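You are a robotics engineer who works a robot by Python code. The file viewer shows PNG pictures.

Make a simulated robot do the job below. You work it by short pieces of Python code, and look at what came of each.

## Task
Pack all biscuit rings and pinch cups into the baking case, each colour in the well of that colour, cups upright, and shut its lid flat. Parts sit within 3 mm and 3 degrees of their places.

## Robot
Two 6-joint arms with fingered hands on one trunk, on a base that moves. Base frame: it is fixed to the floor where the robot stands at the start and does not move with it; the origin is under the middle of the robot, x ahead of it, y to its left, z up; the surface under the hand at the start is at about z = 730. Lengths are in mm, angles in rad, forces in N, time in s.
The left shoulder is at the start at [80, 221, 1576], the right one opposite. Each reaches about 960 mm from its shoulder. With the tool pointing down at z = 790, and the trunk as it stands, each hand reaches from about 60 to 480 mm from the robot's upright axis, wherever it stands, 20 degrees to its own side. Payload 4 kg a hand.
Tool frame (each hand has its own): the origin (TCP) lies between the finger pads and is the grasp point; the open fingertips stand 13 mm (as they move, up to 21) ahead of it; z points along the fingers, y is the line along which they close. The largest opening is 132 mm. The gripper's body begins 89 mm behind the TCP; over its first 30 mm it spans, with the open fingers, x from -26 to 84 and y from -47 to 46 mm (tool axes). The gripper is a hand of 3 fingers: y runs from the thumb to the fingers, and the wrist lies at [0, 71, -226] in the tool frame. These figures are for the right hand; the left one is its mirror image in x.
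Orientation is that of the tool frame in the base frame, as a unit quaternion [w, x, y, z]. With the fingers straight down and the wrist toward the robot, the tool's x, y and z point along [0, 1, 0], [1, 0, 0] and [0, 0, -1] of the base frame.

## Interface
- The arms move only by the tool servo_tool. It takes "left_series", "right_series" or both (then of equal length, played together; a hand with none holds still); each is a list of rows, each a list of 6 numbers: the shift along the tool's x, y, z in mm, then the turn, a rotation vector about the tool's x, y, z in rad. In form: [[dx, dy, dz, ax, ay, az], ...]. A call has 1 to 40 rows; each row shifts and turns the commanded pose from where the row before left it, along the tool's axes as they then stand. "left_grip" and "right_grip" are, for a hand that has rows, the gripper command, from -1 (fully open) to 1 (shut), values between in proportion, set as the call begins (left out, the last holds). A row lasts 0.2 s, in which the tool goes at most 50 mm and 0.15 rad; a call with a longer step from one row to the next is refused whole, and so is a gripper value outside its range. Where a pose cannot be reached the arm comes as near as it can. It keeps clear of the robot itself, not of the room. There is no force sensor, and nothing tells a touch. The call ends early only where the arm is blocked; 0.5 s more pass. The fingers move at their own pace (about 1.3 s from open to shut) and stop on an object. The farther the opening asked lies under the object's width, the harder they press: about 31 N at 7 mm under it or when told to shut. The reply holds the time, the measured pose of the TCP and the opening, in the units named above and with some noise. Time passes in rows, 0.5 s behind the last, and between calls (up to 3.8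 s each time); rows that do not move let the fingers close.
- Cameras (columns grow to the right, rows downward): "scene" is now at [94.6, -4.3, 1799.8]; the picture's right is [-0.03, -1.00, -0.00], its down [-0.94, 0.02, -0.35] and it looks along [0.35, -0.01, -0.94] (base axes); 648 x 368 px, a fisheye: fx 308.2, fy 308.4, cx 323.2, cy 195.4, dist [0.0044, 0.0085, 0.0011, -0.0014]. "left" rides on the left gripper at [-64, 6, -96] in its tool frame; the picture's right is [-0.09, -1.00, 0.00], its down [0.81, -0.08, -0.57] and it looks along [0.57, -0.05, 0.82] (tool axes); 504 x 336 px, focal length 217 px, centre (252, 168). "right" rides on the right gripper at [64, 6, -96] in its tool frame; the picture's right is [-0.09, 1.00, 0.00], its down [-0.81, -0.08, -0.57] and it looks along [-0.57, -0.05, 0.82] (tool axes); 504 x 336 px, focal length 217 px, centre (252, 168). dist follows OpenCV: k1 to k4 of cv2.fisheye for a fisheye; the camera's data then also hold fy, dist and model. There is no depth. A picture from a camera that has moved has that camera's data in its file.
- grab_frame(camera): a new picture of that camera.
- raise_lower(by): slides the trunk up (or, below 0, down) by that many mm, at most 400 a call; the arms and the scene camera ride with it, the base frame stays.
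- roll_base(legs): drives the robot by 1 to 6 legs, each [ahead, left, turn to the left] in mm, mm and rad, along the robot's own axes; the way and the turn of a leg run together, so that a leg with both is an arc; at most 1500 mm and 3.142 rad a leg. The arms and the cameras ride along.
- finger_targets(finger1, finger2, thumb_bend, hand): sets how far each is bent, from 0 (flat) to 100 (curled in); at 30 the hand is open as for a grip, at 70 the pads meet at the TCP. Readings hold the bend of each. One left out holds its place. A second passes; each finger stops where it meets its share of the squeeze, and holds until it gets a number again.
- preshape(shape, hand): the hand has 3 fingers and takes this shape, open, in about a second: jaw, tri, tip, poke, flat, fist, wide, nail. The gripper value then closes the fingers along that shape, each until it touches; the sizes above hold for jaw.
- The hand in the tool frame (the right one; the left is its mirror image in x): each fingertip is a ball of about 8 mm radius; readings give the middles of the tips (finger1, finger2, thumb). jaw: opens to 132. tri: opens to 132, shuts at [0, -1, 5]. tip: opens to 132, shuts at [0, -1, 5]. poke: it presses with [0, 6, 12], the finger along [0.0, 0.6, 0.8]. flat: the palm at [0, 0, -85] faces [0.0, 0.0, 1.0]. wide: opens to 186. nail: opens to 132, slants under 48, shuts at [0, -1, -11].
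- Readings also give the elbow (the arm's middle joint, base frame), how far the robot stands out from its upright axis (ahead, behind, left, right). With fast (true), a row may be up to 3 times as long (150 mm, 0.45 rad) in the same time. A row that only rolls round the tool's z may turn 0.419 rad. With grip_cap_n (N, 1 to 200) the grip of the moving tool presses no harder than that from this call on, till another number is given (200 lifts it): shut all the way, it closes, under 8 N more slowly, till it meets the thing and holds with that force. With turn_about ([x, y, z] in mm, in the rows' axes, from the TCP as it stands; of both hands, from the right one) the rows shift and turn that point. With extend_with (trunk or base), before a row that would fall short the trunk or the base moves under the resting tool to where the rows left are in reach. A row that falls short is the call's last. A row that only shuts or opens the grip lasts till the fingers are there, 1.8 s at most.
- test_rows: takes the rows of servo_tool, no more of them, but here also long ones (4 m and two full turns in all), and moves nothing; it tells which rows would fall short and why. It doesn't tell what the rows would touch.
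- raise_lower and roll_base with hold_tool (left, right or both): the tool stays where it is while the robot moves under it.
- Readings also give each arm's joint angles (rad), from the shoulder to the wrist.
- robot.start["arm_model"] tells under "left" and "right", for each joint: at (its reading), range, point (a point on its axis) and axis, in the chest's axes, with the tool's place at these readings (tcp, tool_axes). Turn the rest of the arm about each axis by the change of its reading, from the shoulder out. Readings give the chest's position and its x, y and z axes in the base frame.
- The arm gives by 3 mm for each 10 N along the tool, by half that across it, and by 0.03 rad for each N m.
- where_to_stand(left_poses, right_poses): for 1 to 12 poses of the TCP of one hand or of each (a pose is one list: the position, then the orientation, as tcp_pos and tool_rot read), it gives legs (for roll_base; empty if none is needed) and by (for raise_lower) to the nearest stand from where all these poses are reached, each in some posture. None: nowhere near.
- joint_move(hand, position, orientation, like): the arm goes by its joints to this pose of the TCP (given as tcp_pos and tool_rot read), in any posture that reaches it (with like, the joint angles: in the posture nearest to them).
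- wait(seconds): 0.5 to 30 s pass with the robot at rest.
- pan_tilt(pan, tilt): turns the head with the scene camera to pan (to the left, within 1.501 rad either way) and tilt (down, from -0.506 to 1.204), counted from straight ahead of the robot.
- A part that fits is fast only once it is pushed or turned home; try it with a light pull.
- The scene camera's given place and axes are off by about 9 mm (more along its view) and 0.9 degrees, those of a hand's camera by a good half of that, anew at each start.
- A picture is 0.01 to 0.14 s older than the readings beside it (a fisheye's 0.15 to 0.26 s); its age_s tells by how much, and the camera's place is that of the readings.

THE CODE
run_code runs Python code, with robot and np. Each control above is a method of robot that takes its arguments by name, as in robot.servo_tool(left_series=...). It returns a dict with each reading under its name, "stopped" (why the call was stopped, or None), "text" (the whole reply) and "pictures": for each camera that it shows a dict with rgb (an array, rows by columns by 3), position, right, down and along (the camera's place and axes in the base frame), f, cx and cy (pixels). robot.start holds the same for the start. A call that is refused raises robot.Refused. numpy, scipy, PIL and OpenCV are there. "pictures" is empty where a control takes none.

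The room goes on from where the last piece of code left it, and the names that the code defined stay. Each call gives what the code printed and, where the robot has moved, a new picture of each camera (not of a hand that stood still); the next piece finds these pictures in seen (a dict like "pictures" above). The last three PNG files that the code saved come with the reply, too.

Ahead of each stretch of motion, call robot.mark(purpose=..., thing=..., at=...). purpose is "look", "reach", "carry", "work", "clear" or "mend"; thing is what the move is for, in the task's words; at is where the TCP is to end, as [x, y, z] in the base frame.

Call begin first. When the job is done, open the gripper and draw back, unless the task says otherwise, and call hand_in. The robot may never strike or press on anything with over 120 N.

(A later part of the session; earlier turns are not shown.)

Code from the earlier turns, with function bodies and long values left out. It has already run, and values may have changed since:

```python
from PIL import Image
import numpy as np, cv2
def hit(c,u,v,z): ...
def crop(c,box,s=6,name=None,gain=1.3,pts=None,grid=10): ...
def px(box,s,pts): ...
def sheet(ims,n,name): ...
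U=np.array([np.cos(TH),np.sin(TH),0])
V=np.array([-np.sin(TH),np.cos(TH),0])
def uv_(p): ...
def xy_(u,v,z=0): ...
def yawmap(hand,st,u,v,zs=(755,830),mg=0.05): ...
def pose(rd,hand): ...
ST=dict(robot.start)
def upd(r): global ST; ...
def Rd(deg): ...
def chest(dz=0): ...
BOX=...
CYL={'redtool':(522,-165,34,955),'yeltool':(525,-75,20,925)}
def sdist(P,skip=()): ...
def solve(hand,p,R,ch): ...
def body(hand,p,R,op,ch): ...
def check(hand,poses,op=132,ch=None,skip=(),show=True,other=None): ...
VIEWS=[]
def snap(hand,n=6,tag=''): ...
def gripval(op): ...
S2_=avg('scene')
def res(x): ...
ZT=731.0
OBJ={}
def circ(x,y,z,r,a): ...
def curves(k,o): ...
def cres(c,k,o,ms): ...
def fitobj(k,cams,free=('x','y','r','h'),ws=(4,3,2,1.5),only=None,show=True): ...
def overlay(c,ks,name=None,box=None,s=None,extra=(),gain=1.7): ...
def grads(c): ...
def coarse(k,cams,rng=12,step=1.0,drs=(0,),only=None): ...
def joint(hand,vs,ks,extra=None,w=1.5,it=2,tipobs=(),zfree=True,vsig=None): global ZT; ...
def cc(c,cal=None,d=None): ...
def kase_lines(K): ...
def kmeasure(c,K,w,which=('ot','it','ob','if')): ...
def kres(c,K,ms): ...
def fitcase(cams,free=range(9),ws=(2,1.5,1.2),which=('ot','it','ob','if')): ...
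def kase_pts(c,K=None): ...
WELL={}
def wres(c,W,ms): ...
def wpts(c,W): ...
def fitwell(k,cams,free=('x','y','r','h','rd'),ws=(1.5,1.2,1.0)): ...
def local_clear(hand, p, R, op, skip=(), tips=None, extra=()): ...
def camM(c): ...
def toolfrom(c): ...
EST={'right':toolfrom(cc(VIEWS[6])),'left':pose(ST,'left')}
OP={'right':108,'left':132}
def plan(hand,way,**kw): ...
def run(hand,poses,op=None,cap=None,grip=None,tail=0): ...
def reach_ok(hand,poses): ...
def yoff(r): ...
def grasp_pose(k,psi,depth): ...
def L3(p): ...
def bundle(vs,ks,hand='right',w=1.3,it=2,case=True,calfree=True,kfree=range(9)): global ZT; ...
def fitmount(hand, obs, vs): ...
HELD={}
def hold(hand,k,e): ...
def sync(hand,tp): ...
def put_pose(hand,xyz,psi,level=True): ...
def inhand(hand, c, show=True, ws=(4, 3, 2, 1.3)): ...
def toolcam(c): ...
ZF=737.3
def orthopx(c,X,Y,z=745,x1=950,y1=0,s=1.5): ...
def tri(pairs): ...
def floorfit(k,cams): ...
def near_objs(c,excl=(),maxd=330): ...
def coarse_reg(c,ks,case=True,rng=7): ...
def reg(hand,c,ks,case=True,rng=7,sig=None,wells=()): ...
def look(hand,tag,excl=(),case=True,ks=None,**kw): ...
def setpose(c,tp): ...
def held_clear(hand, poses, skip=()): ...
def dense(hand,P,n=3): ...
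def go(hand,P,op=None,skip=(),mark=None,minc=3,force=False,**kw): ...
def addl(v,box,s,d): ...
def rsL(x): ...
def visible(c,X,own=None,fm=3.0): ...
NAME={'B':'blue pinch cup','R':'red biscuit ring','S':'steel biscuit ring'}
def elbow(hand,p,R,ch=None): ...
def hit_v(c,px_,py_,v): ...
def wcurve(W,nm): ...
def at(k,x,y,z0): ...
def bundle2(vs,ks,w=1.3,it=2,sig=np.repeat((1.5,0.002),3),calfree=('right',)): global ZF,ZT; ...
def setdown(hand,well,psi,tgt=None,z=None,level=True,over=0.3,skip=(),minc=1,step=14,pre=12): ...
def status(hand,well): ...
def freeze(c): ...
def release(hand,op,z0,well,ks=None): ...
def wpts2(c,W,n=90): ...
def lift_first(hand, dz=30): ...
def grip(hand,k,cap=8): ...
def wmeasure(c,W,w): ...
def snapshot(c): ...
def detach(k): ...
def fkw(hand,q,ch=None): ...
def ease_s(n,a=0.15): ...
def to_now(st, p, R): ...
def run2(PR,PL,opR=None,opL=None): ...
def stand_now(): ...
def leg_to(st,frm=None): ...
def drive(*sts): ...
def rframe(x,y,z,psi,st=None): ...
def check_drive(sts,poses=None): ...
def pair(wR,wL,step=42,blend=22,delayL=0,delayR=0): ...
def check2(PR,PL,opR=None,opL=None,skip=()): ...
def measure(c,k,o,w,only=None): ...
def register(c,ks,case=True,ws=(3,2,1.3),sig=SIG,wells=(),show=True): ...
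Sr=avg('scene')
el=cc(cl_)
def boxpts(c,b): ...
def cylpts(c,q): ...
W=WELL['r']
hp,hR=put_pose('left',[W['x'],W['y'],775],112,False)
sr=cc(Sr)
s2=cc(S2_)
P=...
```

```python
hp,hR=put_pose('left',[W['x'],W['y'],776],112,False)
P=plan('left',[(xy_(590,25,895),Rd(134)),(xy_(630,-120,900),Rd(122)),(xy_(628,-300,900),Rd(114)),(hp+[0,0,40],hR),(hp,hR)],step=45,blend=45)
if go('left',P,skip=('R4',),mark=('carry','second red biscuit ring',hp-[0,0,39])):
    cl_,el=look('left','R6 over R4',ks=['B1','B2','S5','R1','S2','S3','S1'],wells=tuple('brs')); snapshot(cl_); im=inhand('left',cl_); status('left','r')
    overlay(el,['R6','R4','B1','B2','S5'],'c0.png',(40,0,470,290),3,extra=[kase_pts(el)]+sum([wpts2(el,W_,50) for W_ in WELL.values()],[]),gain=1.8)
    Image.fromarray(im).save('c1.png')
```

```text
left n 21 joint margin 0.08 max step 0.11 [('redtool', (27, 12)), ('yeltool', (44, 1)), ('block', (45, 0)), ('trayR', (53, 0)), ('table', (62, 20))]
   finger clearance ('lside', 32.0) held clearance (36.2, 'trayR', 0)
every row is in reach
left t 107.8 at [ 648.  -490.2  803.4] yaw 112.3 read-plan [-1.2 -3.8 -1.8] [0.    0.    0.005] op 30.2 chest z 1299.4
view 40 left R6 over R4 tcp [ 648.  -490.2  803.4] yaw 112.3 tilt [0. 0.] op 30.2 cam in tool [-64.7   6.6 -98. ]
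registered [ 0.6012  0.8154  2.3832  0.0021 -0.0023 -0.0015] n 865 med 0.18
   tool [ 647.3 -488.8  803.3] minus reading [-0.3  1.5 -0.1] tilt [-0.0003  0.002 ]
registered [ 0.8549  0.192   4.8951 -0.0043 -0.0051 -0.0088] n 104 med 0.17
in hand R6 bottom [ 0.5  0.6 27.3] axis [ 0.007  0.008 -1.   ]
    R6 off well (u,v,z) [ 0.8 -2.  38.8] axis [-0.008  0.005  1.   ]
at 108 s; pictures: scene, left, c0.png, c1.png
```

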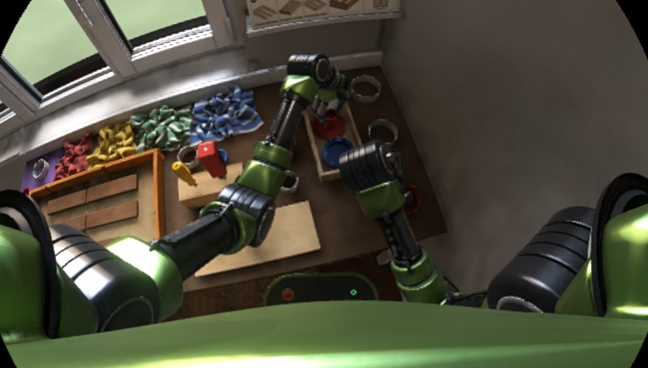

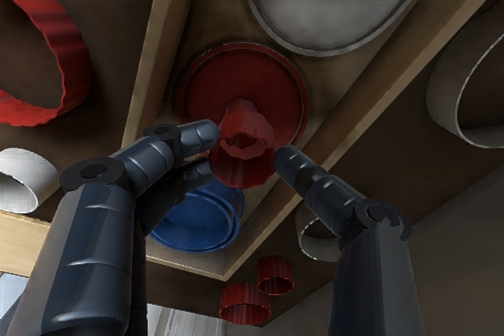

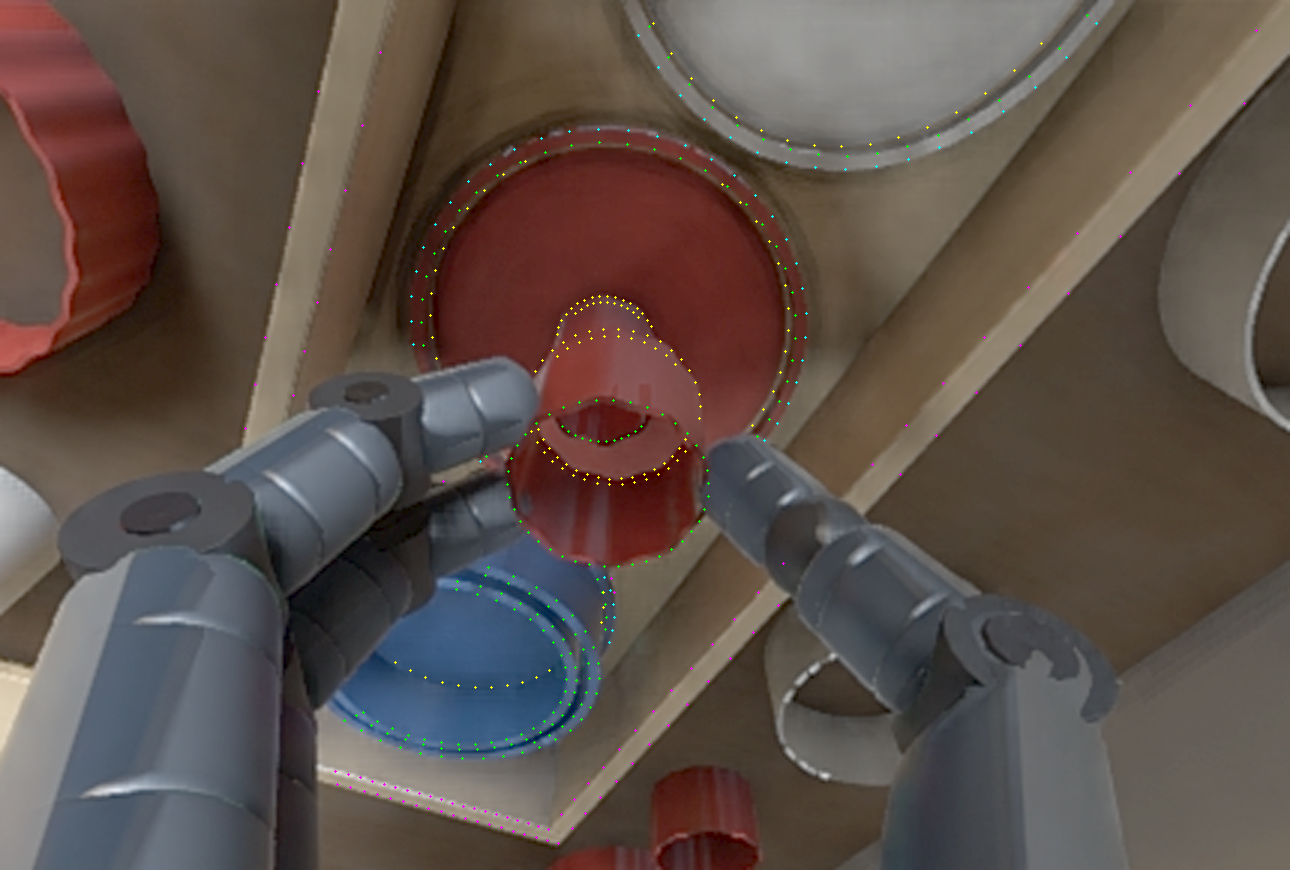

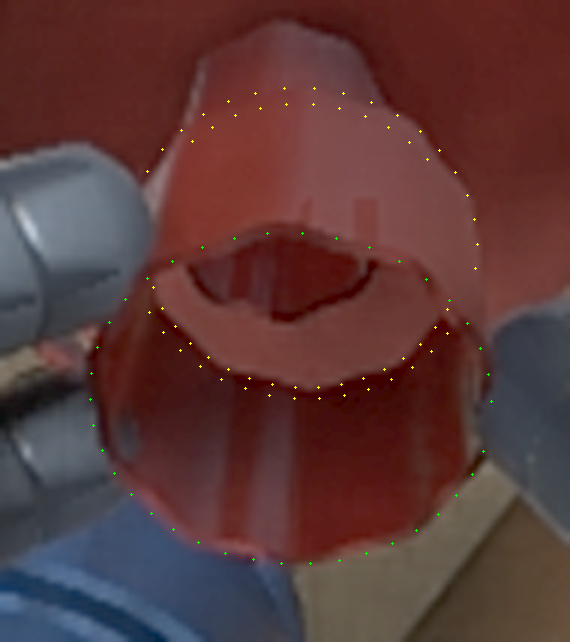

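```python
for k,d in {'R4':26.2,'R6':37.25,'R3':48.3,'R5':59.3,'R7':70.35,'R2':81.35,'R1':92.4,'S7':43.0,'S4':65.05,'S6':76.1}.items(): OBJ[k]['r']=d/2
ims=[]
for v in (35,36,39):
    HELD['left']['b']=np.array([1.5,.7,28.5]); ims.append(inhand('left',VIEWS[v],ws=(3,2,2)))
sheet(ims,3,'c1.png'); sync('left',EST['left'])
print('R4 at',uv_([OBJ['R4']['x']-W['x'],OBJ['R4']['y']-W['y']]))
```

```text
registered [ 2.392   0.335  -0.2335  0.0085 -0.0134 -0.0208] n 110 med 0.14
in hand R6 bottom [ 2.4  0.7 28.4] axis [-0.005  0.026 -1.   ]
registered [ 0.7287 -0.8878  0.8511 -0.0067 -0.0038 -0.006 ] n 101 med 0.10
in hand R6 bottom [ 0.9  0.8 27.8] axis [ 0.01   0.009 -1.   ]
registered [ 1.3453 -1.0732  2.7241 -0.0036 -0.0092 -0.0131] n 116 med 0.09
in hand R6 bottom [ 0.3  0.6 26. ] axis [ 0.006  0.012 -1.   ]
R4 at [-0.9  1. ]
at 108 s; pictures: c1.png
```

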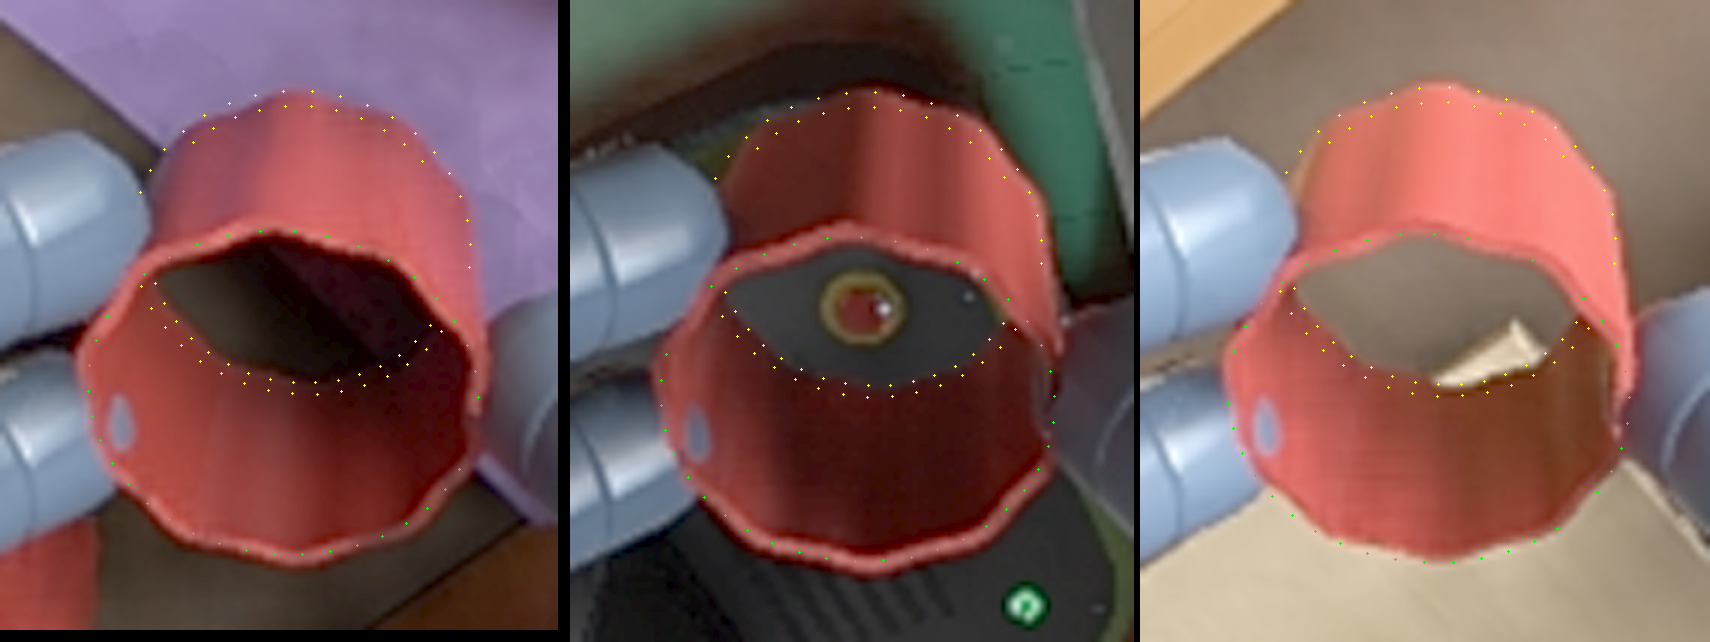

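```python
import inspect
HELD['left']['b']=np.array([1.0,0.7,27.9]); HELD['left']['ax']=np.array([0.005,0.01,-1.0]); sync('left',EST['left'])
status('left','r')
for k,o in OBJ.items(): print(k,{a:(round(float(b),1) if isinstance(b,(float,np.floating)) else b) for a,b in o.items()}, uv_([o['x'],o['y']]))
c=VIEWS[-1]; print(len(VIEWS),c.get('tag'),list(c.keys()))
e=cc(c); im=overlay(e,['R4','R6','S5','B1','B2'])
print(type(im))
im.save('a.png') if hasattr(im,'save') else None
```

```text
R6 off well (u,v,z) [ 0.3 -2.  38.1] axis [-0.006  0.007  1.   ]
B1 {'x': 399.2, 'y': -605.3, 'r': 46.4, 'h': 31.4, 'z0': 737.3, 't': 3.2, 'good': True} [ 538.9 -485.2]
B2 {'x': 398.1, 'y': -604.9, 'r': 39.9, 'h': 26.8, 'z0': 742.0, 't': 3.1, 'good': True} [ 537.7 -485. ]
B3 {'x': 568.1, 'y': -294.2, 'r': 27.5, 'h': 18.0, 'z0': 729.6, 't': 3.0} [ 623.9 -141.4]
B4 {'x': 577.3, 'y': 593.0, 'r': 33.8, 'h': 22.1, 'z0': 729.6, 't': 3.0, 'good': True} [409.2 719.4]
R1 {'x': 512.0, 'y': -471.9, 'r': 46.2, 'h': 29.9, 'z0': 729.6, 't': 1.6, 'good': True} [ 614.5 -327.6]
R2 {'x': 191.2, 'y': -702.9, 'r': 40.7, 'h': 29.9, 'z0': 729.6, 't': 1.6, 'good': True} [ 362.2 -632. ]
R3 {'x': 288.2, 'y': -723.4, 'r': 24.1, 'h': 29.8, 'z0': 729.6, 't': 1.6, 'good': True} [ 461.2 -627.4]
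R4 {'x': 501.7, 'y': -632.3, 'r': 13.1, 'h': 30, 'z0': 737.3, 't': 1.6, 'good': True, 'well': 'r'} [ 644.9 -485.5]
R5 {'x': 865.0, 'y': 510.4, 'r': 29.6, 'h': 30, 'z0': 729.6, 't': 1.6} [708.4 711.9]
R6 {'x': 502.1, 'y': -635.6, 'r': 18.6, 'h': 30, 'z0': 775.4, 't': 1.6, 'good': False} [ 646.1 -488.5]
R7 {'x': 710.0, 'y': 553.8, 'r': 35.2, 'h': 30, 'z0': 729.6, 't': 1.6, 'good': True} [547.4 714.8]
S1 {'x': 576.2, 'y': -811.9, 'r': 49.0, 'h': 29.8, 'z0': 729.6, 't': 1.6, 'good': True} [ 762.2 -640.4]
S2 {'x': 401.2, 'y': -760.5, 'r': 43.5, 'h': 29.9, 'z0': 729.6, 't': 1.6, 'good': True} [ 580.  -634.8]
S3 {'x': 392.8, 'y': -440.3, 'r': 27.1, 'h': 30.0, 'z0': 729.6, 't': 1.6, 'good': True} [ 491.1 -327. ]
S4 {'x': 620.0, 'y': -207.6, 'r': 32.5, 'h': 30, 'z0': 729.6, 't': 1.6} [652.3 -44.6]
S5 {'x': 608.4, 'y': -662.1, 'r': 15.9, 'h': 30, 'z0': 737.2, 't': 1.6, 'good': True, 'well': 's'} [ 755.6 -487.3]
S6 {'x': 944, 'y': 421.5, 'r': 38.0, 'h': 30, 'z0': 729.6, 't': 1.6} [807.3 645.8]
S7 {'x': 231.1, 'y': -598.5, 'r': 21.5, 'h': 30, 'z0': 824.5, 't': 1.6, 'good': False} [ 374.5 -520.9]
41 R6 over R4 ['position', 'right', 'down', 'along', 'f', 'cx', 'cy', 'age_s', 'rgb', 'hand', 'tag', 'tcp', 'tips', 'op', 'base', 'dcal', 'objs']
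<class 'numpy.ndarray'>
at 108 s; pictures: none, as the robot has not moved
```

```python
e=cc(VIEWS[-1]); overlay(e,['R4','R6'],name='a.png')
crop(e,(0,0,504,336),2,'b.png',1.4,grid=0);
```

```text
at 108 s; pictures: a.png, b.png
```

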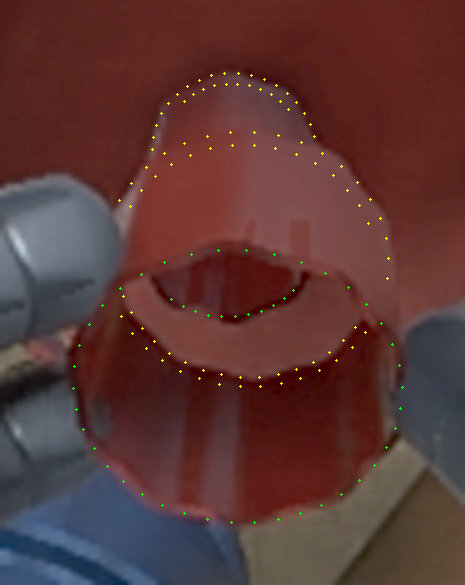

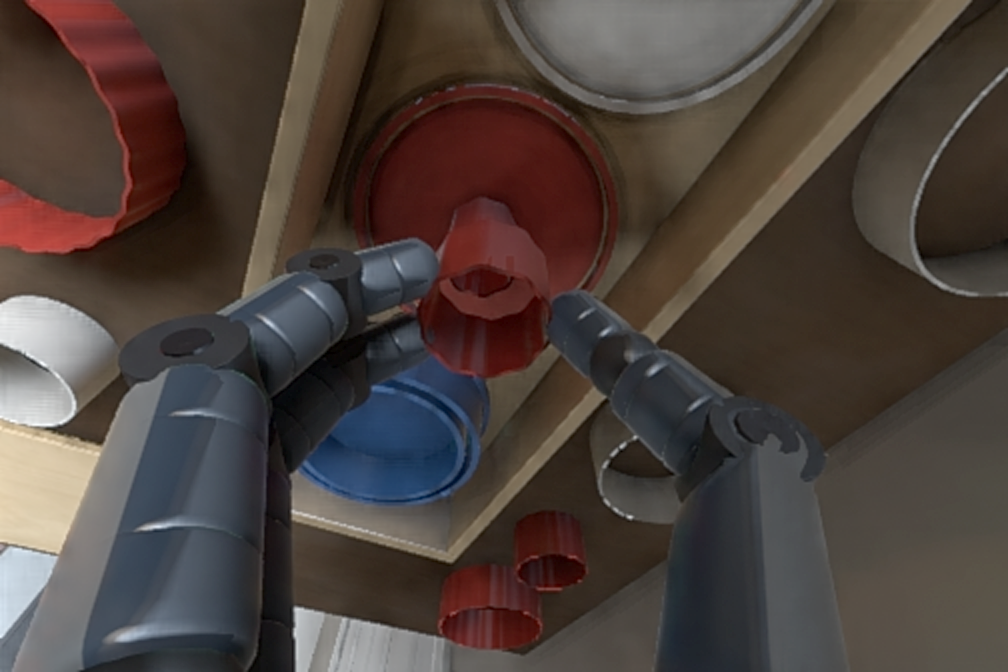

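```python
W=WELL['r']; tgt=np.array([W['x'],W['y']])+(-0.4*U+0.5*V)[:2]
robot.mark(purpose='carry',thing=NAME['R'],at=L3(put_pose('left',[tgt[0],tgt[1],ZF],112)[0]))
ok=setdown('left','r',112,tgt=tgt,skip=('R4',),pre=6)
if ok:
    c,e=look('left','R6 down',wells=tuple('brs'),excl=('R4',)); status('left','r'); print(ST['left_fingertips'])
    overlay(e,['R4','R6'],name='a.png')
```

```text
left n 5 joint margin 0.47 max step 0.03 [('table', (22, 4)), ('redtool', (73, 4)), ('other', (100, 0)), ('ledge', (110, 0)), ('block', (140, 4))]
   finger clearance ('lside', 9.9) held clearance (37.0, 'rside', 0)
every row is in reach
left t 109.5 at [ 648.  -487.7  767.7] yaw 111.8 read-plan [ 0.8 -1.6  2.9] [ 0.     0.    -0.003] op 30.2 chest z 1299.5
view 41 left R6 down tcp [ 648.  -487.7  767.7] yaw 111.8 tilt [-0.0066  0.0096] op 30.2 cam in tool [-62.6   6.2 -95. ]
registered [ 0.2192  0.659   0.8417  0.0044 -0.0042 -0.0042] n 881 med 0.20
   tool [ 646.4 -486.3  765.6] minus reading [-1.2  1.7 -2.1] tilt [-0.0049  0.0144]
    R6 off well (u,v,z) [-0.8  0.7  0.5] axis [-0.001 -0.005  1.   ]
[[-11.9, 23.0, 5.0], [12.1, 24.1, 5.3], [0.6, -23.1, 3.7]]
at 109 s; pictures: scene, left, a.png
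```

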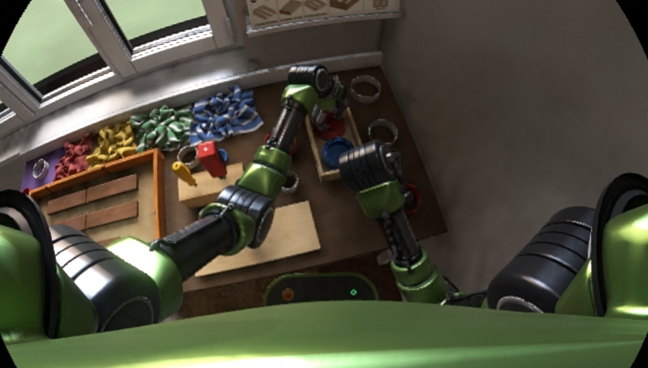

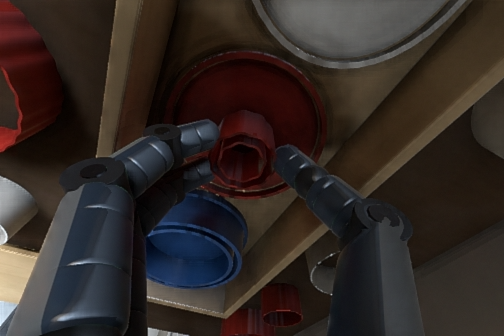

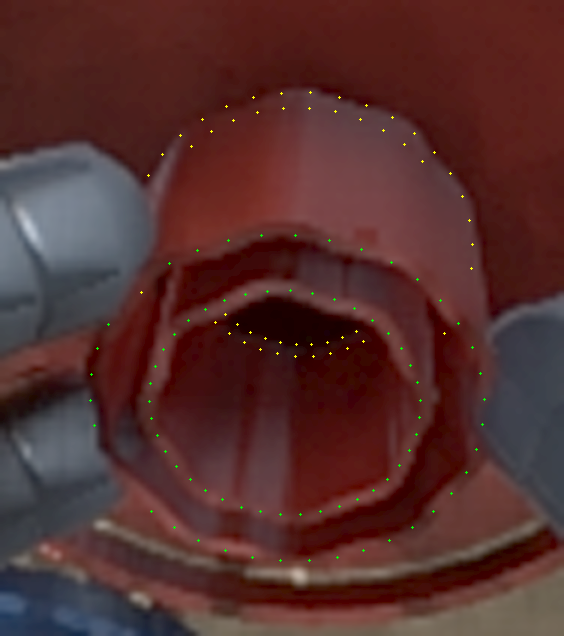

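```python
c,e=release('left',44,ZF,'r'); overlay(e,['R4','R6'],name='a.png');
for h in ('left','right'):
    for nm,(u,v) in dict(S4=(652,-44.6),B3=(624,-141),steel=(755,-487.6),red=(645.8,-486.4),blue=(538.8,-485),R3=(461,-627),S3=(491,-327),R1=(614.5,-327.6),R2=(362,-632),S2=(580,-635),S1=(762,-640)).items():
        print(h,nm.ljust(6),yawmap(h,stand_now(),u,v))
```

```text
left t 110.6 at [ 646.9 -487.8  766.3] yaw 111.8 read-plan [ 0.2 -1.5  0.7] [-0.005  0.002  0.   ] op 44.8 chest z 1299.4
view 42 left R6 released tcp [ 646.9 -487.8  766.3] yaw 111.8 tilt [-0.0066  0.0096] op 44.8 cam in tool [-65.1   6.3 -95.8]
registered [ 0.741   2.0699  2.007   0.0044 -0.0052 -0.0044] n 987 med 0.20
   tool [ 646.1 -486.6  764.9] minus reading [-0.5  1.3 -1.4] tilt [-0.0054  0.0153]
R6 xy 501.5 -632.6 uv [ 644.8 -485.7] d 37.2 h 30.0 z0 737.2 t 1.6 n 81 med 0.18
   >> R6 off well (u,v) [-1.   0.7] tips [[-12.1, 29.8, 4.3], [11.4, 29.8, 4.6], [0.2, -30.8, 3.6]]
left S4     ..--*****|*........|.........|.*******-|
left B3     .--******|.........|.........|.******-.|
left steel  **.......|.........|.........|.***-..--|
left red    ********.|.........|....*****|***--..-*|
left blue   *****....|.........|.....****|**--..--*|
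left R3     *****....|.........|..*******|*-..--***|
left S3     *****....|.........|.......**|****-..--|
left R1     *******..|.........|.......**|****--..-|
left R2     ***......|.........|..*******|-..--****|
left S2     ***......|.........|.....****|**-..--**|
left S1     .........|.........|.........|.........|
right S4     .........|.........|.........|.........|
right B3     **-..--**|**.......|.........|.......**|
right steel  ..-*****.|.........|.........|...*****-|
right red    ..--*****|**.......|.........|********-|
right blue   ..--*****|*........|.........|..******-|
right R3     --*****..|.........|.........|******-..|
right S3     *-..--***|***......|.........|....*****|
right R1     --..-****|****.....|.........|.********|
right R2     -*****...|.........|.........|******-..|
right S2     .-*******|.........|........*|******-..|
right S1     .-***....|.........|.........|...***--.|
at 111 s; pictures: scene, left, a.png
```

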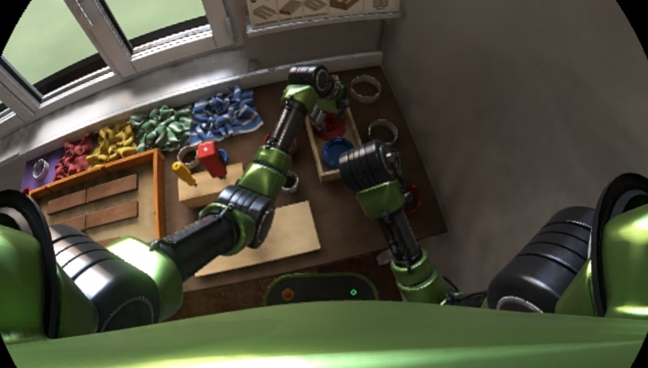

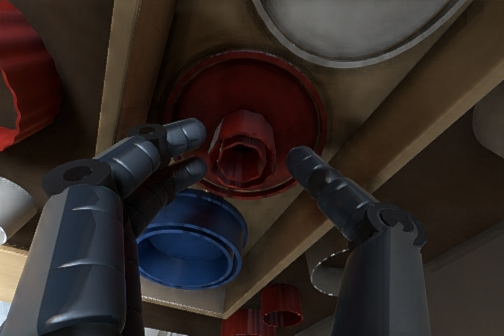

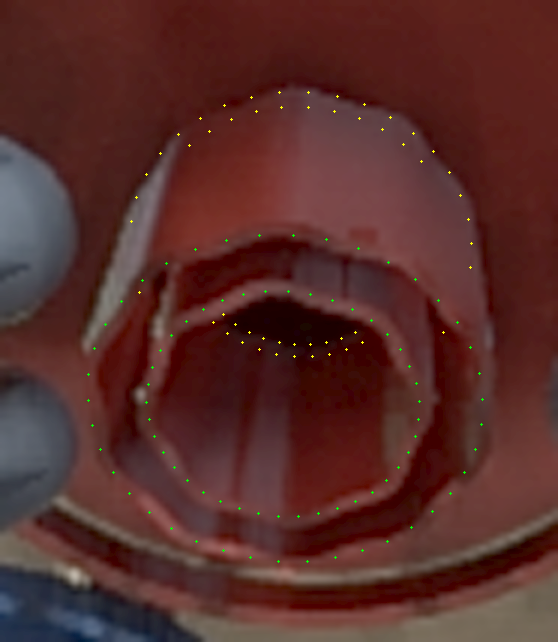

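```python
print({k:v for k,v in BOX.items()}); print(CYL)
pL=EST['left'][0]
wL=[(pL+[0,0,55],Rd(112)),(xy_(640,-400,850),Rd(112)),(xy_(645,-180,860),Rd(110)),(xy_(652,-44.6,822),Rd(108))]
Ws=WELL['s']
fp,fR=put_pose('right',[Ws['x'],Ws['y'],ZF+42],128)
wR=[(xy_(520,-510,850),Rd(120)),(xy_(700,-492,835),Rd(127)),(fp,fR)]
PR,PL=pair(wR,wL,delayR=3)
ok=check2(PR,PL,opL=76,skip=('R6','R4'))
print(ok,len(PR))
```

```text
{'table': (255, 874, -730, 770, 690, 730), 'upstand': (872, 895, -730, 770, 700, 806), 'backwall': (945, 1100, -900, -290, 0, 2000), 'window': (1040, 1100, -300, 1200, 0, 2000), 'ledge': (826, 950, -760, -295, 962, 1003), 'board': (838, 950, -760, -320, 1003, 1100), 'board2': (860, 950, -760, -320, 1100, 1300), 'rwall': (-500, 1100, -900, -745, 0, 2000), 'block': (478, 558, -226, -22, 730, 808), 'sill': (890, 1100, -300, 1200, 700, 810), 'cloth': (675, 874, -280, 420, 730, 765), 'trayR': (256, 695, 51, 70, 730, 785), 'trayL': (260, 699, 642, np.float64(654.4114499117431), 730, 783), 'trayN': (256, 278, 51, 661, 730, 785), 'trayF': (677, 699, 51, 661, 730, 785), 'trayin': (260, 695, 55, 657, 730, 755), 'lid': (288, 430, -374, -23, 730, 742)}
{'redtool': (515, -160, 31, 964), 'yeltool': (514, -75, 18, 932), 'knob': (363, -198, 16, 772)}
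right n 17 joint margin 0.11 max step 0.21 [('ledge', (36, 16)), ('table', (59, 16)), ('board', (60, 16)), ('upstand', (82, 16)), ('other', (99, 2))]
   finger clearance ('S5', 23.7) held (12.0, 'S5', 50)
left n 17 joint margin 0.15 max step 0.11 [('redtool', (10, 8)), ('table', (27, 0)), ('yeltool', (32, 13)), ('cloth', (45, 16)), ('trayR', (50, 16))]
   finger clearance ('lside', -1.4) held (99,)
every row is in reach
False 17
at 111 s; pictures: scene
```

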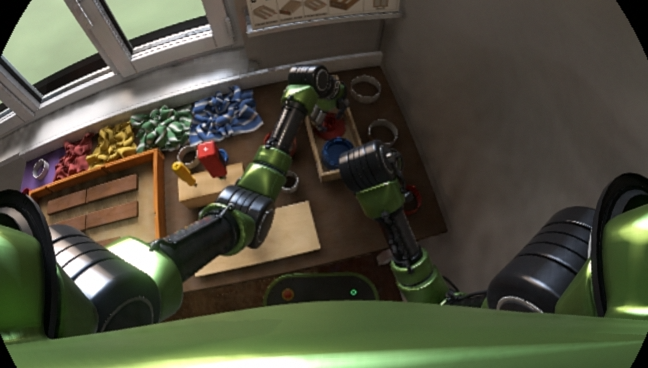

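```python
for ps in (96,100,104,108,114):
    p,R=grasp_pose('S4',ps,9); print(ps,end=' '); check('left',[(p+[0,0,z],R) for z in (70,35,0)],84); print(local_clear('left',p,R,84,('S4',)))
wL=[(pL+[0,0,55],Rd(112)),(xy_(640,-390,885),Rd(112)),(xy_(650,-170,895),Rd(108)),(xy_(652,-44.6,825),Rd(104))]
PR,PL=pair(wR,wL,delayR=3)
ok=check2(PR,PL,opL=60,skip=('R6','R4'))
print(ok,len(PR))
```

```text
96 left n 3 joint margin 0.03 max step 0.08 [('yeltool', (7, 2)), ('cloth', (8, 2)), ('table', (13, 2)), ('trayR', (28, 2)), ('trayF', (33, 2))]
[('cloth', 7.8), ('B3', 21.6), ('trayR', 28.1)]
100 left n 3 joint margin 0.07 max step 0.08 [('cloth', (4, 2)), ('yeltool', (6, 2)), ('table', (13, 2)), ('trayR', (28, 2)), ('trayF', (34, 2))]
[('cloth', 4.2), ('B3', 24.2), ('trayR', 27.8)]
104 left n 3 joint margin 0.11 max step 0.08 [('cloth', (0, 2)), ('yeltool', (6, 2)), ('table', (13, 2)), ('trayR', (28, 2)), ('trayin', (35, 2))]
[('cloth', 0.5), ('B3', 27.0), ('trayR', 27.9)]
108 left n 3 joint margin 0.15 max step 0.08 [('cloth', (-3, 2)), ('yeltool', (6, 2)), ('table', (13, 2)), ('trayR', (28, 2)), ('trayin', (36, 2))]
[('cloth', -3.2), ('trayR', 28.1), ('B3', 30.0)]
114 left n 3 joint margin 0.21 max step 0.08 [('cloth', (-8, 2)), ('yeltool', (6, 2)), ('table', (13, 2)), ('trayR', (29, 2)), ('trayin', (36, 2))]
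[('cloth', -8.2), ('trayR', 29.1), ('B3', 34.8)]
right n 17 joint margin 0.11 max step 0.21 [('ledge', (36, 16)), ('table', (59, 16)), ('board', (60, 16)), ('upstand', (82, 16)), ('other', (99, 2))]
   finger clearance ('S5', 23.7) held (12.0, 'S5', 50)
left n 17 joint margin 0.11 max step 0.12 [('redtool', (18, 9)), ('table', (27, 0)), ('yeltool', (34, 15)), ('cloth', (49, 16)), ('trayR', (58, 16))]
   finger clearance ('lside', 3.0) held (99,)
every row is in reach
True 17
at 111 s; pictures: scene
```

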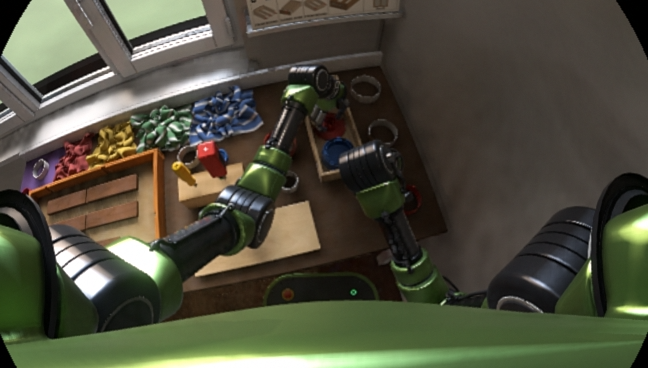

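```python
def worst(hand,p,R,op,k,ch=None):
    S,q,mg=body(hand,p,R,op,ch or chest()); d=sdist(S[:,:3])[k]-S[:,3]; i=d.argmin(); print(k,round(d[i]),'sphere',i,'of',len(S),uv_(S[i,:3]),'r',S[i,3],'in tool',(R.T@(S[i,:3]-p)).round(0))
p,R=grasp_pose('S4',100,9); worst('left',p,R,84,'yeltool'); worst('left',p,R,84,'redtool')
worst('left',*PL[9],60,'redtool')
```

```text
yeltool 6 sphere 81 of 91 [499.3 -17.4 968.4] r 48.85714285714286 in tool [ 146.   54. -213.]
redtool 61 sphere 80 of 91 [452.4 -31.5 964.1] r 51.14285714285714 in tool [ 195.   48. -209.]
redtool 18 sphere 80 of 91 [ 451.9 -148.  1024.2] r 51.14285714285714 in tool [ 156.  146. -132.]
at 111 s; pictures: none, as the robot has not moved
```

```python
wL=[(pL+[0,0,55],Rd(112)),(xy_(640,-390,890),Rd(112)),(xy_(650,-160,908),Rd(106)),(xy_(652,-44.6,828),Rd(100))]
PR,PL=pair(wR,wL,delayR=3)
if check2(PR,PL,opL=60,skip=('R6','R4')):
    robot.mark(purpose='carry',thing=NAME['S'],at=L3(PR[-1][0]))
    run2(PR,PL,opL=60)
    cR,eR=look('right','S7 over S5',wells=tuple('brs')); status('right','s')
    cL=snap('left',tag='over S4')
    a=overlay(eR,['S5','S7']); b=overlay(cc(cL),['S4','B3'],box=(0,0,504,336),s=2)
    Image.fromarray(a).save('a.png'); Image.fromarray(b).save('b.png')
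```

```text
right n 18 joint margin 0.11 max step 0.20 [('ledge', (36, 17)), ('table', (59, 17)), ('board', (60, 17)), ('upstand', (82, 17)), ('other', (99, 2))]
   finger clearance ('S5', 23.7) held (12.0, 'S5', 53)
left n 18 joint margin 0.06 max step 0.11 [('redtool', (21, 9)), ('table', (27, 0)), ('yeltool', (34, 15)), ('cloth', (52, 17)), ('trayR', (60, 17))]
   finger clearance ('lside', 2.9) held (99,)
every row is in reach
right t 115.4 at [ 757.3 -488.9  800.3] yaw 127.8 read-plan [ 1.9 -2.7 -1.6] [ 0.003 -0.007 -0.004] op 35.4 chest z 1298.0
left t 115.4 at [653.9 -45.1 826.4] yaw 100.0 read-plan [ 1.7 -1.  -1.6] [-0.01   0.002  0.   ] op 59.8 chest z 1298.0
view 43 right S7 over S5 tcp [ 757.3 -488.9  800.3] yaw 127.8 tilt [-0.0028  0.0035] op 35.4 cam in tool [ 65.1   6.6 -98. ]
registered [ 0.1336 -0.8931  0.977   0.0001 -0.0001 -0.0007] n 446 med 0.24
   tool [ 755.  -488.1  801.4] minus reading [-2.   1.3  1.1] tilt [-0.0018  0.0048]
    S7 off well (u,v,z) [ 0.4 -1.2 41.4] axis [-0.008 -0.005  1.   ]
view 44 left over S4 tcp [653.9 -45.1 826.4] yaw 100.0 tilt [-0.0024 -0.0099] op 59.8 cam in tool [-64.5   6.4 -96.4]
at 115 s; pictures: scene, right, left, a.png, b.png
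```

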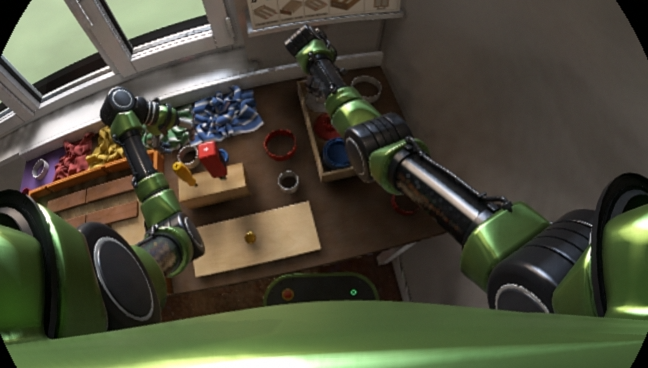

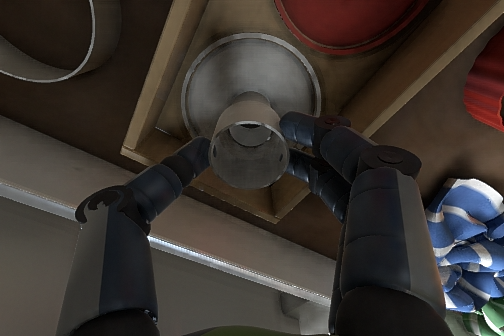

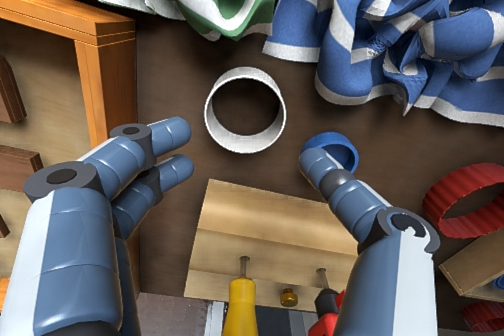

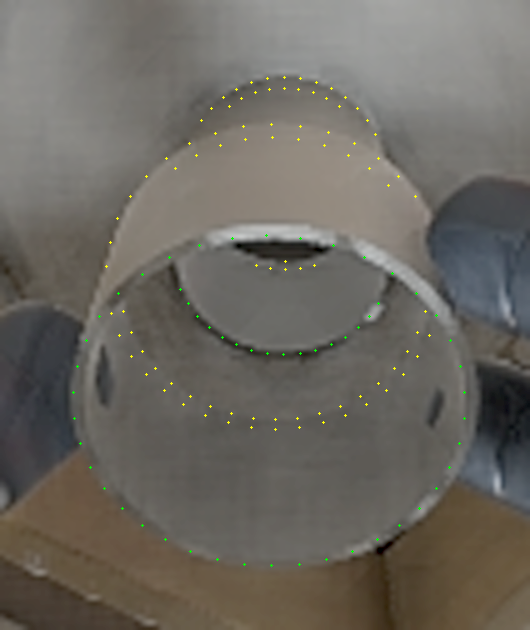

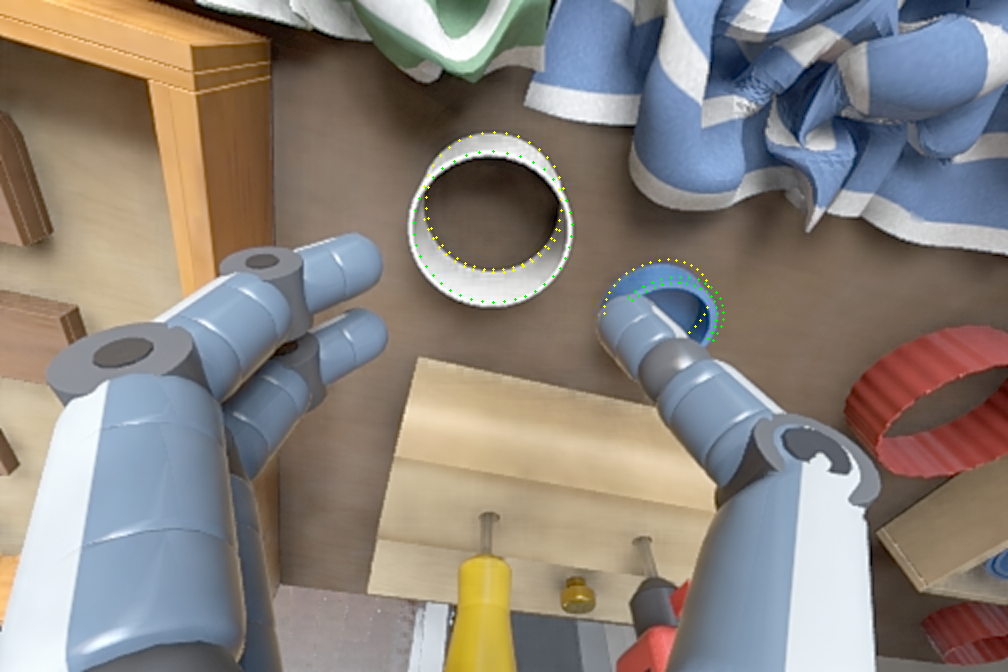

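```python
a=inhand('right',cR); status('right','s')
eL=cc(cL); coarse('S4',[eL],5,0.5); fitobj('S4',[eL],free=('x','y','r'),ws=(2.5,1.8,1.3))
coarse('B3',[eL],6,0.5); fitobj('B3',[eL],free=('x','y'),ws=(2.5,1.8,1.3))
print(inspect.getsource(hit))
for px_ in ((525,105),(636,125),(630,175),(680,210),(812,230),(470,80),(420,358)): print(px_,uv_(hit(eL,(px_[0]/2,px_[1]/2),ZT+3)))
b=overlay(eL,['S4','B3']); sheet([a,b],2,'a.png')
```

```text
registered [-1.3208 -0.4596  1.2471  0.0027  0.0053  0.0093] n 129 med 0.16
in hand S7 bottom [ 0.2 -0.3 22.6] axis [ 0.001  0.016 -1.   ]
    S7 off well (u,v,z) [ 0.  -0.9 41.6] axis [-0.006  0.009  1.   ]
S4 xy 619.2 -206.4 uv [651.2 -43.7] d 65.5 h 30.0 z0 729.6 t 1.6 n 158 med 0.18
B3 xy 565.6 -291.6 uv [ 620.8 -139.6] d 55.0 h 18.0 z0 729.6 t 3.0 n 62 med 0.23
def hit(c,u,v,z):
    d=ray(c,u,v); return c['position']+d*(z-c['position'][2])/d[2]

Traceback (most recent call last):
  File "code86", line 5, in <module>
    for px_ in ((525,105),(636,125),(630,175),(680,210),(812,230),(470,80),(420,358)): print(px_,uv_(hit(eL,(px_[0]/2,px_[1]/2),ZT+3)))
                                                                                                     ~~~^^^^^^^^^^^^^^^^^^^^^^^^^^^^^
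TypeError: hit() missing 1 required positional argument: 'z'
at 115 s; pictures: none, as the robot has not moved
```

```python
for px_ in ((525,105),(636,125),(630,175),(680,210),(812,230),(470,80),(420,358)): print(px_,uv_(hit(eL,px_[0]/2,px_[1]/2,ZT+3)),uv_(hit(eL,px_[0]/2,px_[1]/2,ZT+20)))
b=overlay(eL,['S4','B3']); sheet([a,b],2,'a.png')
EST['left']=toolfrom(eL); print(uv_(EST['left'][0]), (EST['left'][0]-pose(ST,'left')[0]).round(1))
```

```text
(525, 105) [697.  -45.9 732.6] [699.  -44.4 749.6]
(636, 125) [702.2 -91.7 732.6] [703.7 -86.1 749.6]
(630, 175) [683.3 -97.9 732.6] [686.5 -91.8 749.6]
(680, 210) [ 675.2 -126.7  732.6] [ 679.1 -118.1  749.6]
(812, 230) [ 683.1 -191.7  732.6] [ 686.3 -177.4  749.6]
(470, 80) [699.5 -23.  732.6] [701.3 -23.5 749.6]
(420, 358) [558.5 -26.4 732.6] [572.7 -26.6 749.6]
[655.1 -43.1 826.2] [ 1.7  1.6 -0.2]
at 115 s; pictures: a.png
```

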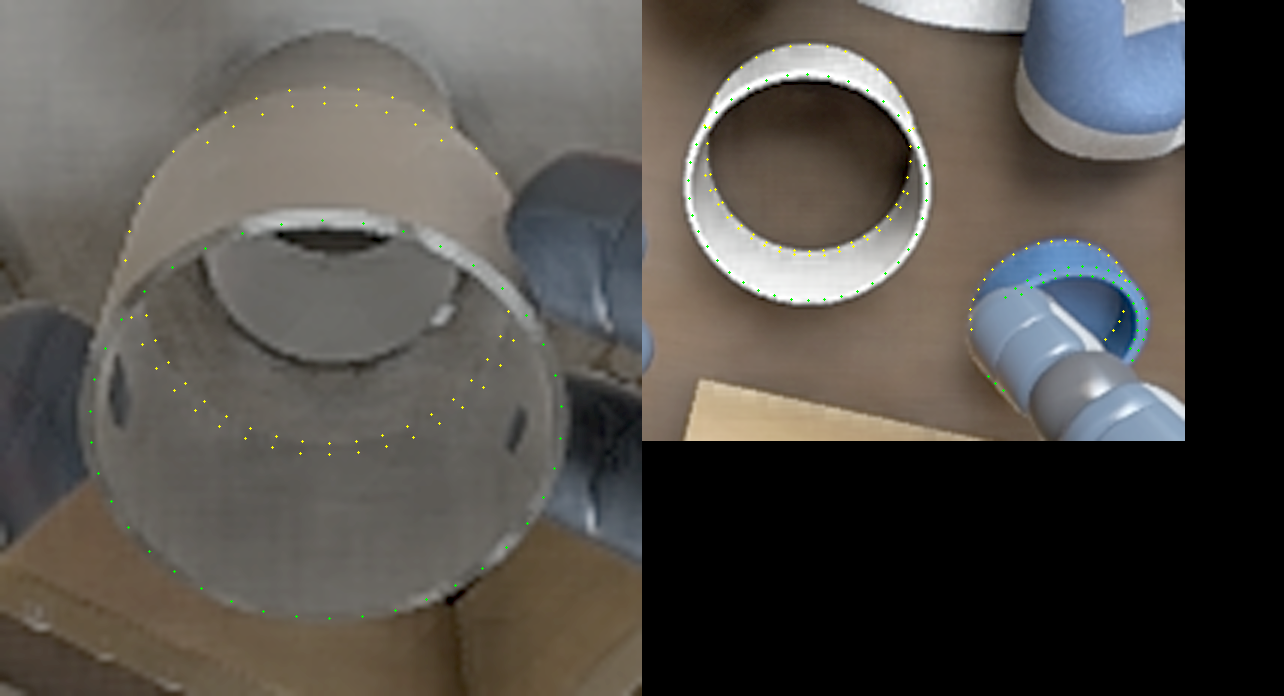

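```python
OBJ['S4']['r']=32.55; BOX['cloth']=(678,874,-280,420,730,765)
fp,fR=put_pose('right',[Ws['x']+0.2*U[0],Ws['y']+0.2*U[1],ZF-0.3],128)
gp,gR=grasp_pose('S4',100,9)
PR,PL=pair([(fp+[0,0,33],fR),(fp,fR)],[(gp+[0,0,45],gR),(gp,gR)],step=16,blend=4)
ok=check2(PR,PL,opL=79,skip=('S5','S4'))
if ok:
    robot.mark(purpose='carry',thing=NAME['S'],at=L3(fp))
    run2(PR,PL,opL=79)
    cR,eR=look('right','S7 down',wells=tuple('brs'),excl=('S5',)); status('right','s'); print(ST['right_fingertips'])
    cL=snap('left',tag='around S4'); eL=reg('left',cL,['S4'],case=False,rng=4)
    print('left off grasp',uv_(EST['left'][0]-gp))
    sheet([overlay(eR,['S5','S7']),overlay(eL,['S4'])],2,'a.png')
```

```text
right n 7 joint margin 0.44 max step 0.05 [('table', (16, 6)), ('ledge', (37, 0)), ('board', (62, 0)), ('upstand', (75, 4)), ('board2', (115, 0))]
   finger clearance ('lside', 9.9) held (31.8, 'far', 5)
left n 7 joint margin 0.07 max step 0.03 [('yeltool', (6, 6)), ('cloth', (9, 6)), ('table', (13, 6)), ('trayR', (28, 6)), ('trayF', (35, 5))]
   finger clearance ('cloth', 8.6) held (99,)
every row is in reach
right t 117.9 at [ 755.5 -489.4  759.6] yaw 128.4 read-plan [-0.4 -1.9  0.1] [-0.004  0.007  0.006] op 35.8 chest z 1298.1
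left t 117.9 at [650.  -45.5 755.6] yaw 100.1 read-plan [-1.6 -1.1  0. ] [ 0.004 -0.002  0.002] op 77.9 chest z 1298.1
view 45 right S7 down tcp [ 755.5 -489.4  759.6] yaw 128.4 tilt [-0.0142  0.0093] op 35.8 cam in tool [ 63.3   6.9 -97.5]
registered [-0.1368 -1.1923  0.7742 -0.0023 -0.0004  0.0014] n 427 med 0.27
   tool [ 754.7 -488.1  760.3] minus reading [-0.4  1.5  0.7] tilt [-0.0108  0.007 ]
    S7 off well (u,v,z) [-0.5 -0.8  0.5] axis [0.003 0.007 1.   ]
[[11.6, 25.3, 4.6], [-13.0, 25.9, 5.4], [-0.4, -27.2, 4.5]]
view 46 left around S4 tcp [650.  -45.5 755.6] yaw 100.1 tilt [0.0022 0.0039] op 77.9 cam in tool [-64.4   5.5 -96.6]
registered [-0.2513 -0.799   1.6762 -0.0057 -0.001  -0.0006] n 214 med 0.14
   tool [650.4 -44.2 754.1] minus reading [ 0.7  1.2 -1.5] tilt [-0.0038  0.0039]
left off grasp [-0.9 -0.1 -1.5]
at 118 s; pictures: scene, right, left, a.png
```

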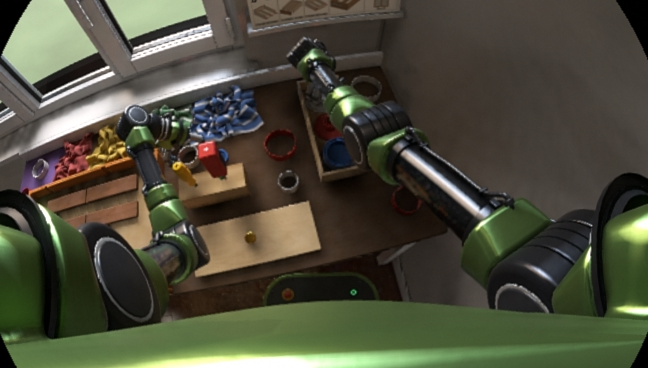

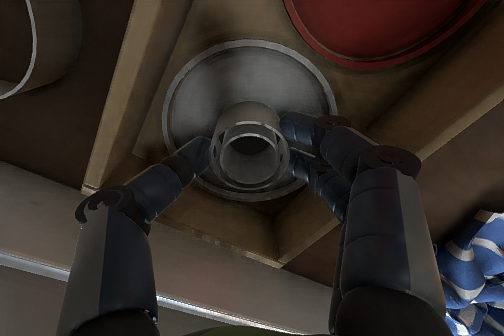

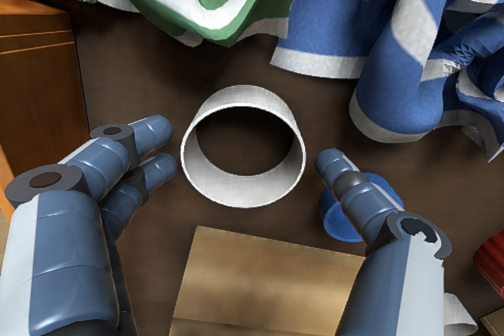

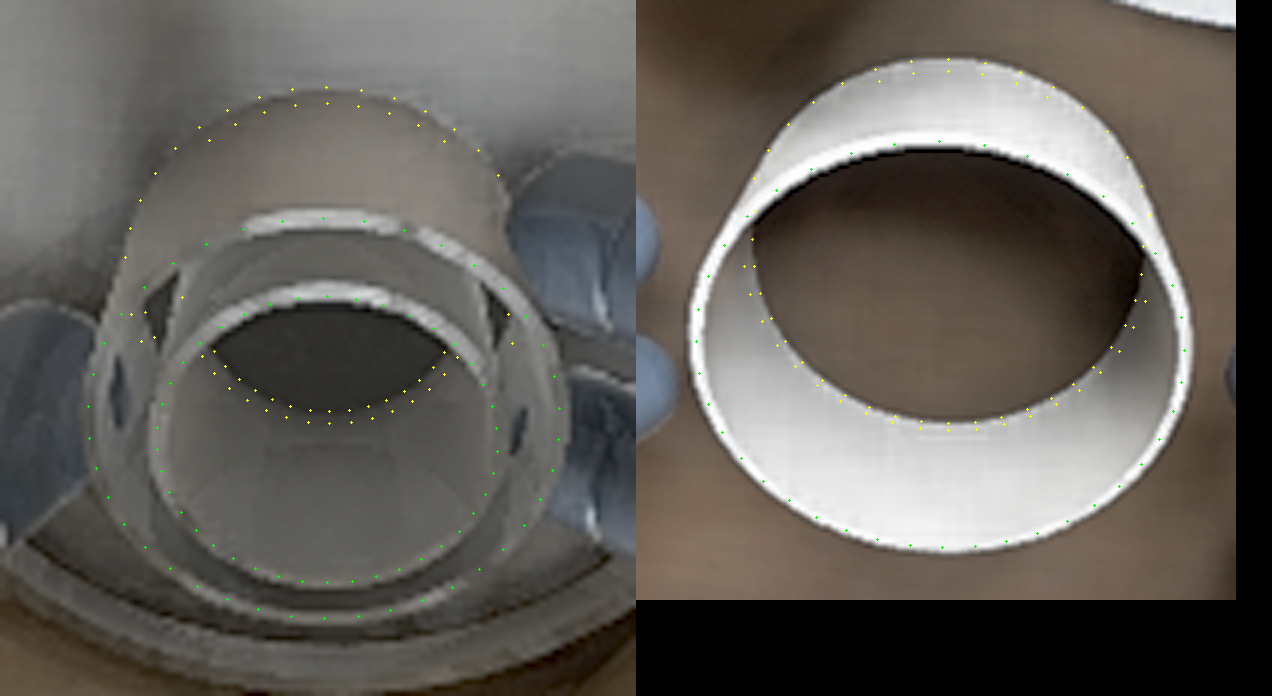

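```python
def post_release(hand,z0,well,ks=None):
    k=HELD[hand]['k']; OBJ[k]['z0']=z0; HELD.pop(hand)
    c=snap(hand,tag=k+' released'); hk=[H['k'] for H in HELD.values()]
    e=reg(hand,c,near_objs(c,[k]+hk) if ks is None else ks,wells=tuple('brs'),rng=3)
    coarse(k,[e],3,0.5,only=('top','to','ti')); fitobj(k,[e],free=('x','y'),ws=(2,1.5,1.2),only=('top','to','ti'))
    o=OBJ[k]; W=WELL[well]; print('   >>',k,'off well (u,v)',uv_([o['x']-W['x'],o['y']-W['y']]),'tips',ST[hand+'_fingertips']); o['good']=True; o['well']=well
    return c,e
def post_grip(hand,k):
    OP[hand]=2*OBJ[k]['r']-3; print('   tips',ST[hand+'_fingertips'],'op',ST[hand+'_opening']); detach(k)
    c=snap(hand,tag=k+' gripped'); e=setpose(c,EST[hand]); coarse(k,[e],5,0.7); fitobj(k,[e],free=('x','y','z0'),ws=(2.5,1.8,1.3)); hold(hand,k,e); OBJ[k]['good']=False
    c.pop('dcal'); return c,e
robot.mark(purpose='reach',thing=NAME['S'],at=L3(EST['left'][0]))
r=upd(robot.servo_tool(right_series=[[0.]*6],left_series=[[0.]*6],right_grip=gripval(50),left_grip=1.0,grip_cap_n=8)); OP['right']=50
print(ST['clock'],ST['left_opening'],ST['right_opening'])
cL,eL=post_grip('left','S4'); cR,eR=post_release('right',ZF,'s')
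sheet([overlay(eR,['S5','S7']),overlay(eL,['S4'])],2,'a.png')
```

```text
119.4 59.3 48.5
   tips [[-11.6, 38.1, 5.6], [11.6, 38.0, 4.9], [-0.3, -38.6, 4.3]] op 59.3
view 47 left S4 gripped tcp [650.1 -45.6 755.6] yaw 100.1 tilt [0.0022 0.0039] op 59.3 cam in tool [-64.4   5.5 -96.6]
S4 xy 619.0 -206.7 uv [651.1 -44. ] d 65.1 h 30.0 z0 730.1 t 1.6 n 207 med 0.15
held S4 bottom in tool [-0.8  0.  23.9] axis [ 0.004  0.004 -1.   ]
view 48 right S7 released tcp [ 755.2 -489.7  759.3] yaw 128.4 tilt [-0.0142  0.0093] op 48.5 cam in tool [ 63.3   6.9 -97.5]
registered [-0.4536 -0.8863  0.9376  0.      0.0021  0.0005] n 513 med 0.30
   tool [ 754.6 -488.4  759.9] minus reading [-0.3  1.5  0.6] tilt [-0.0138  0.0082]
S7 xy 607.3 -662.8 uv [ 754.7 -488.3] d 43.0 h 30.0 z0 737.2 t 1.6 n 92 med 0.24
   >> S7 off well (u,v) [-0.2 -0.7] tips [[12.2, 33.2, 5.1], [-12.0, 32.7, 6.1], [0.1, -34.0, 3.1]]
at 119 s; pictures: scene, right, left, a.png
```

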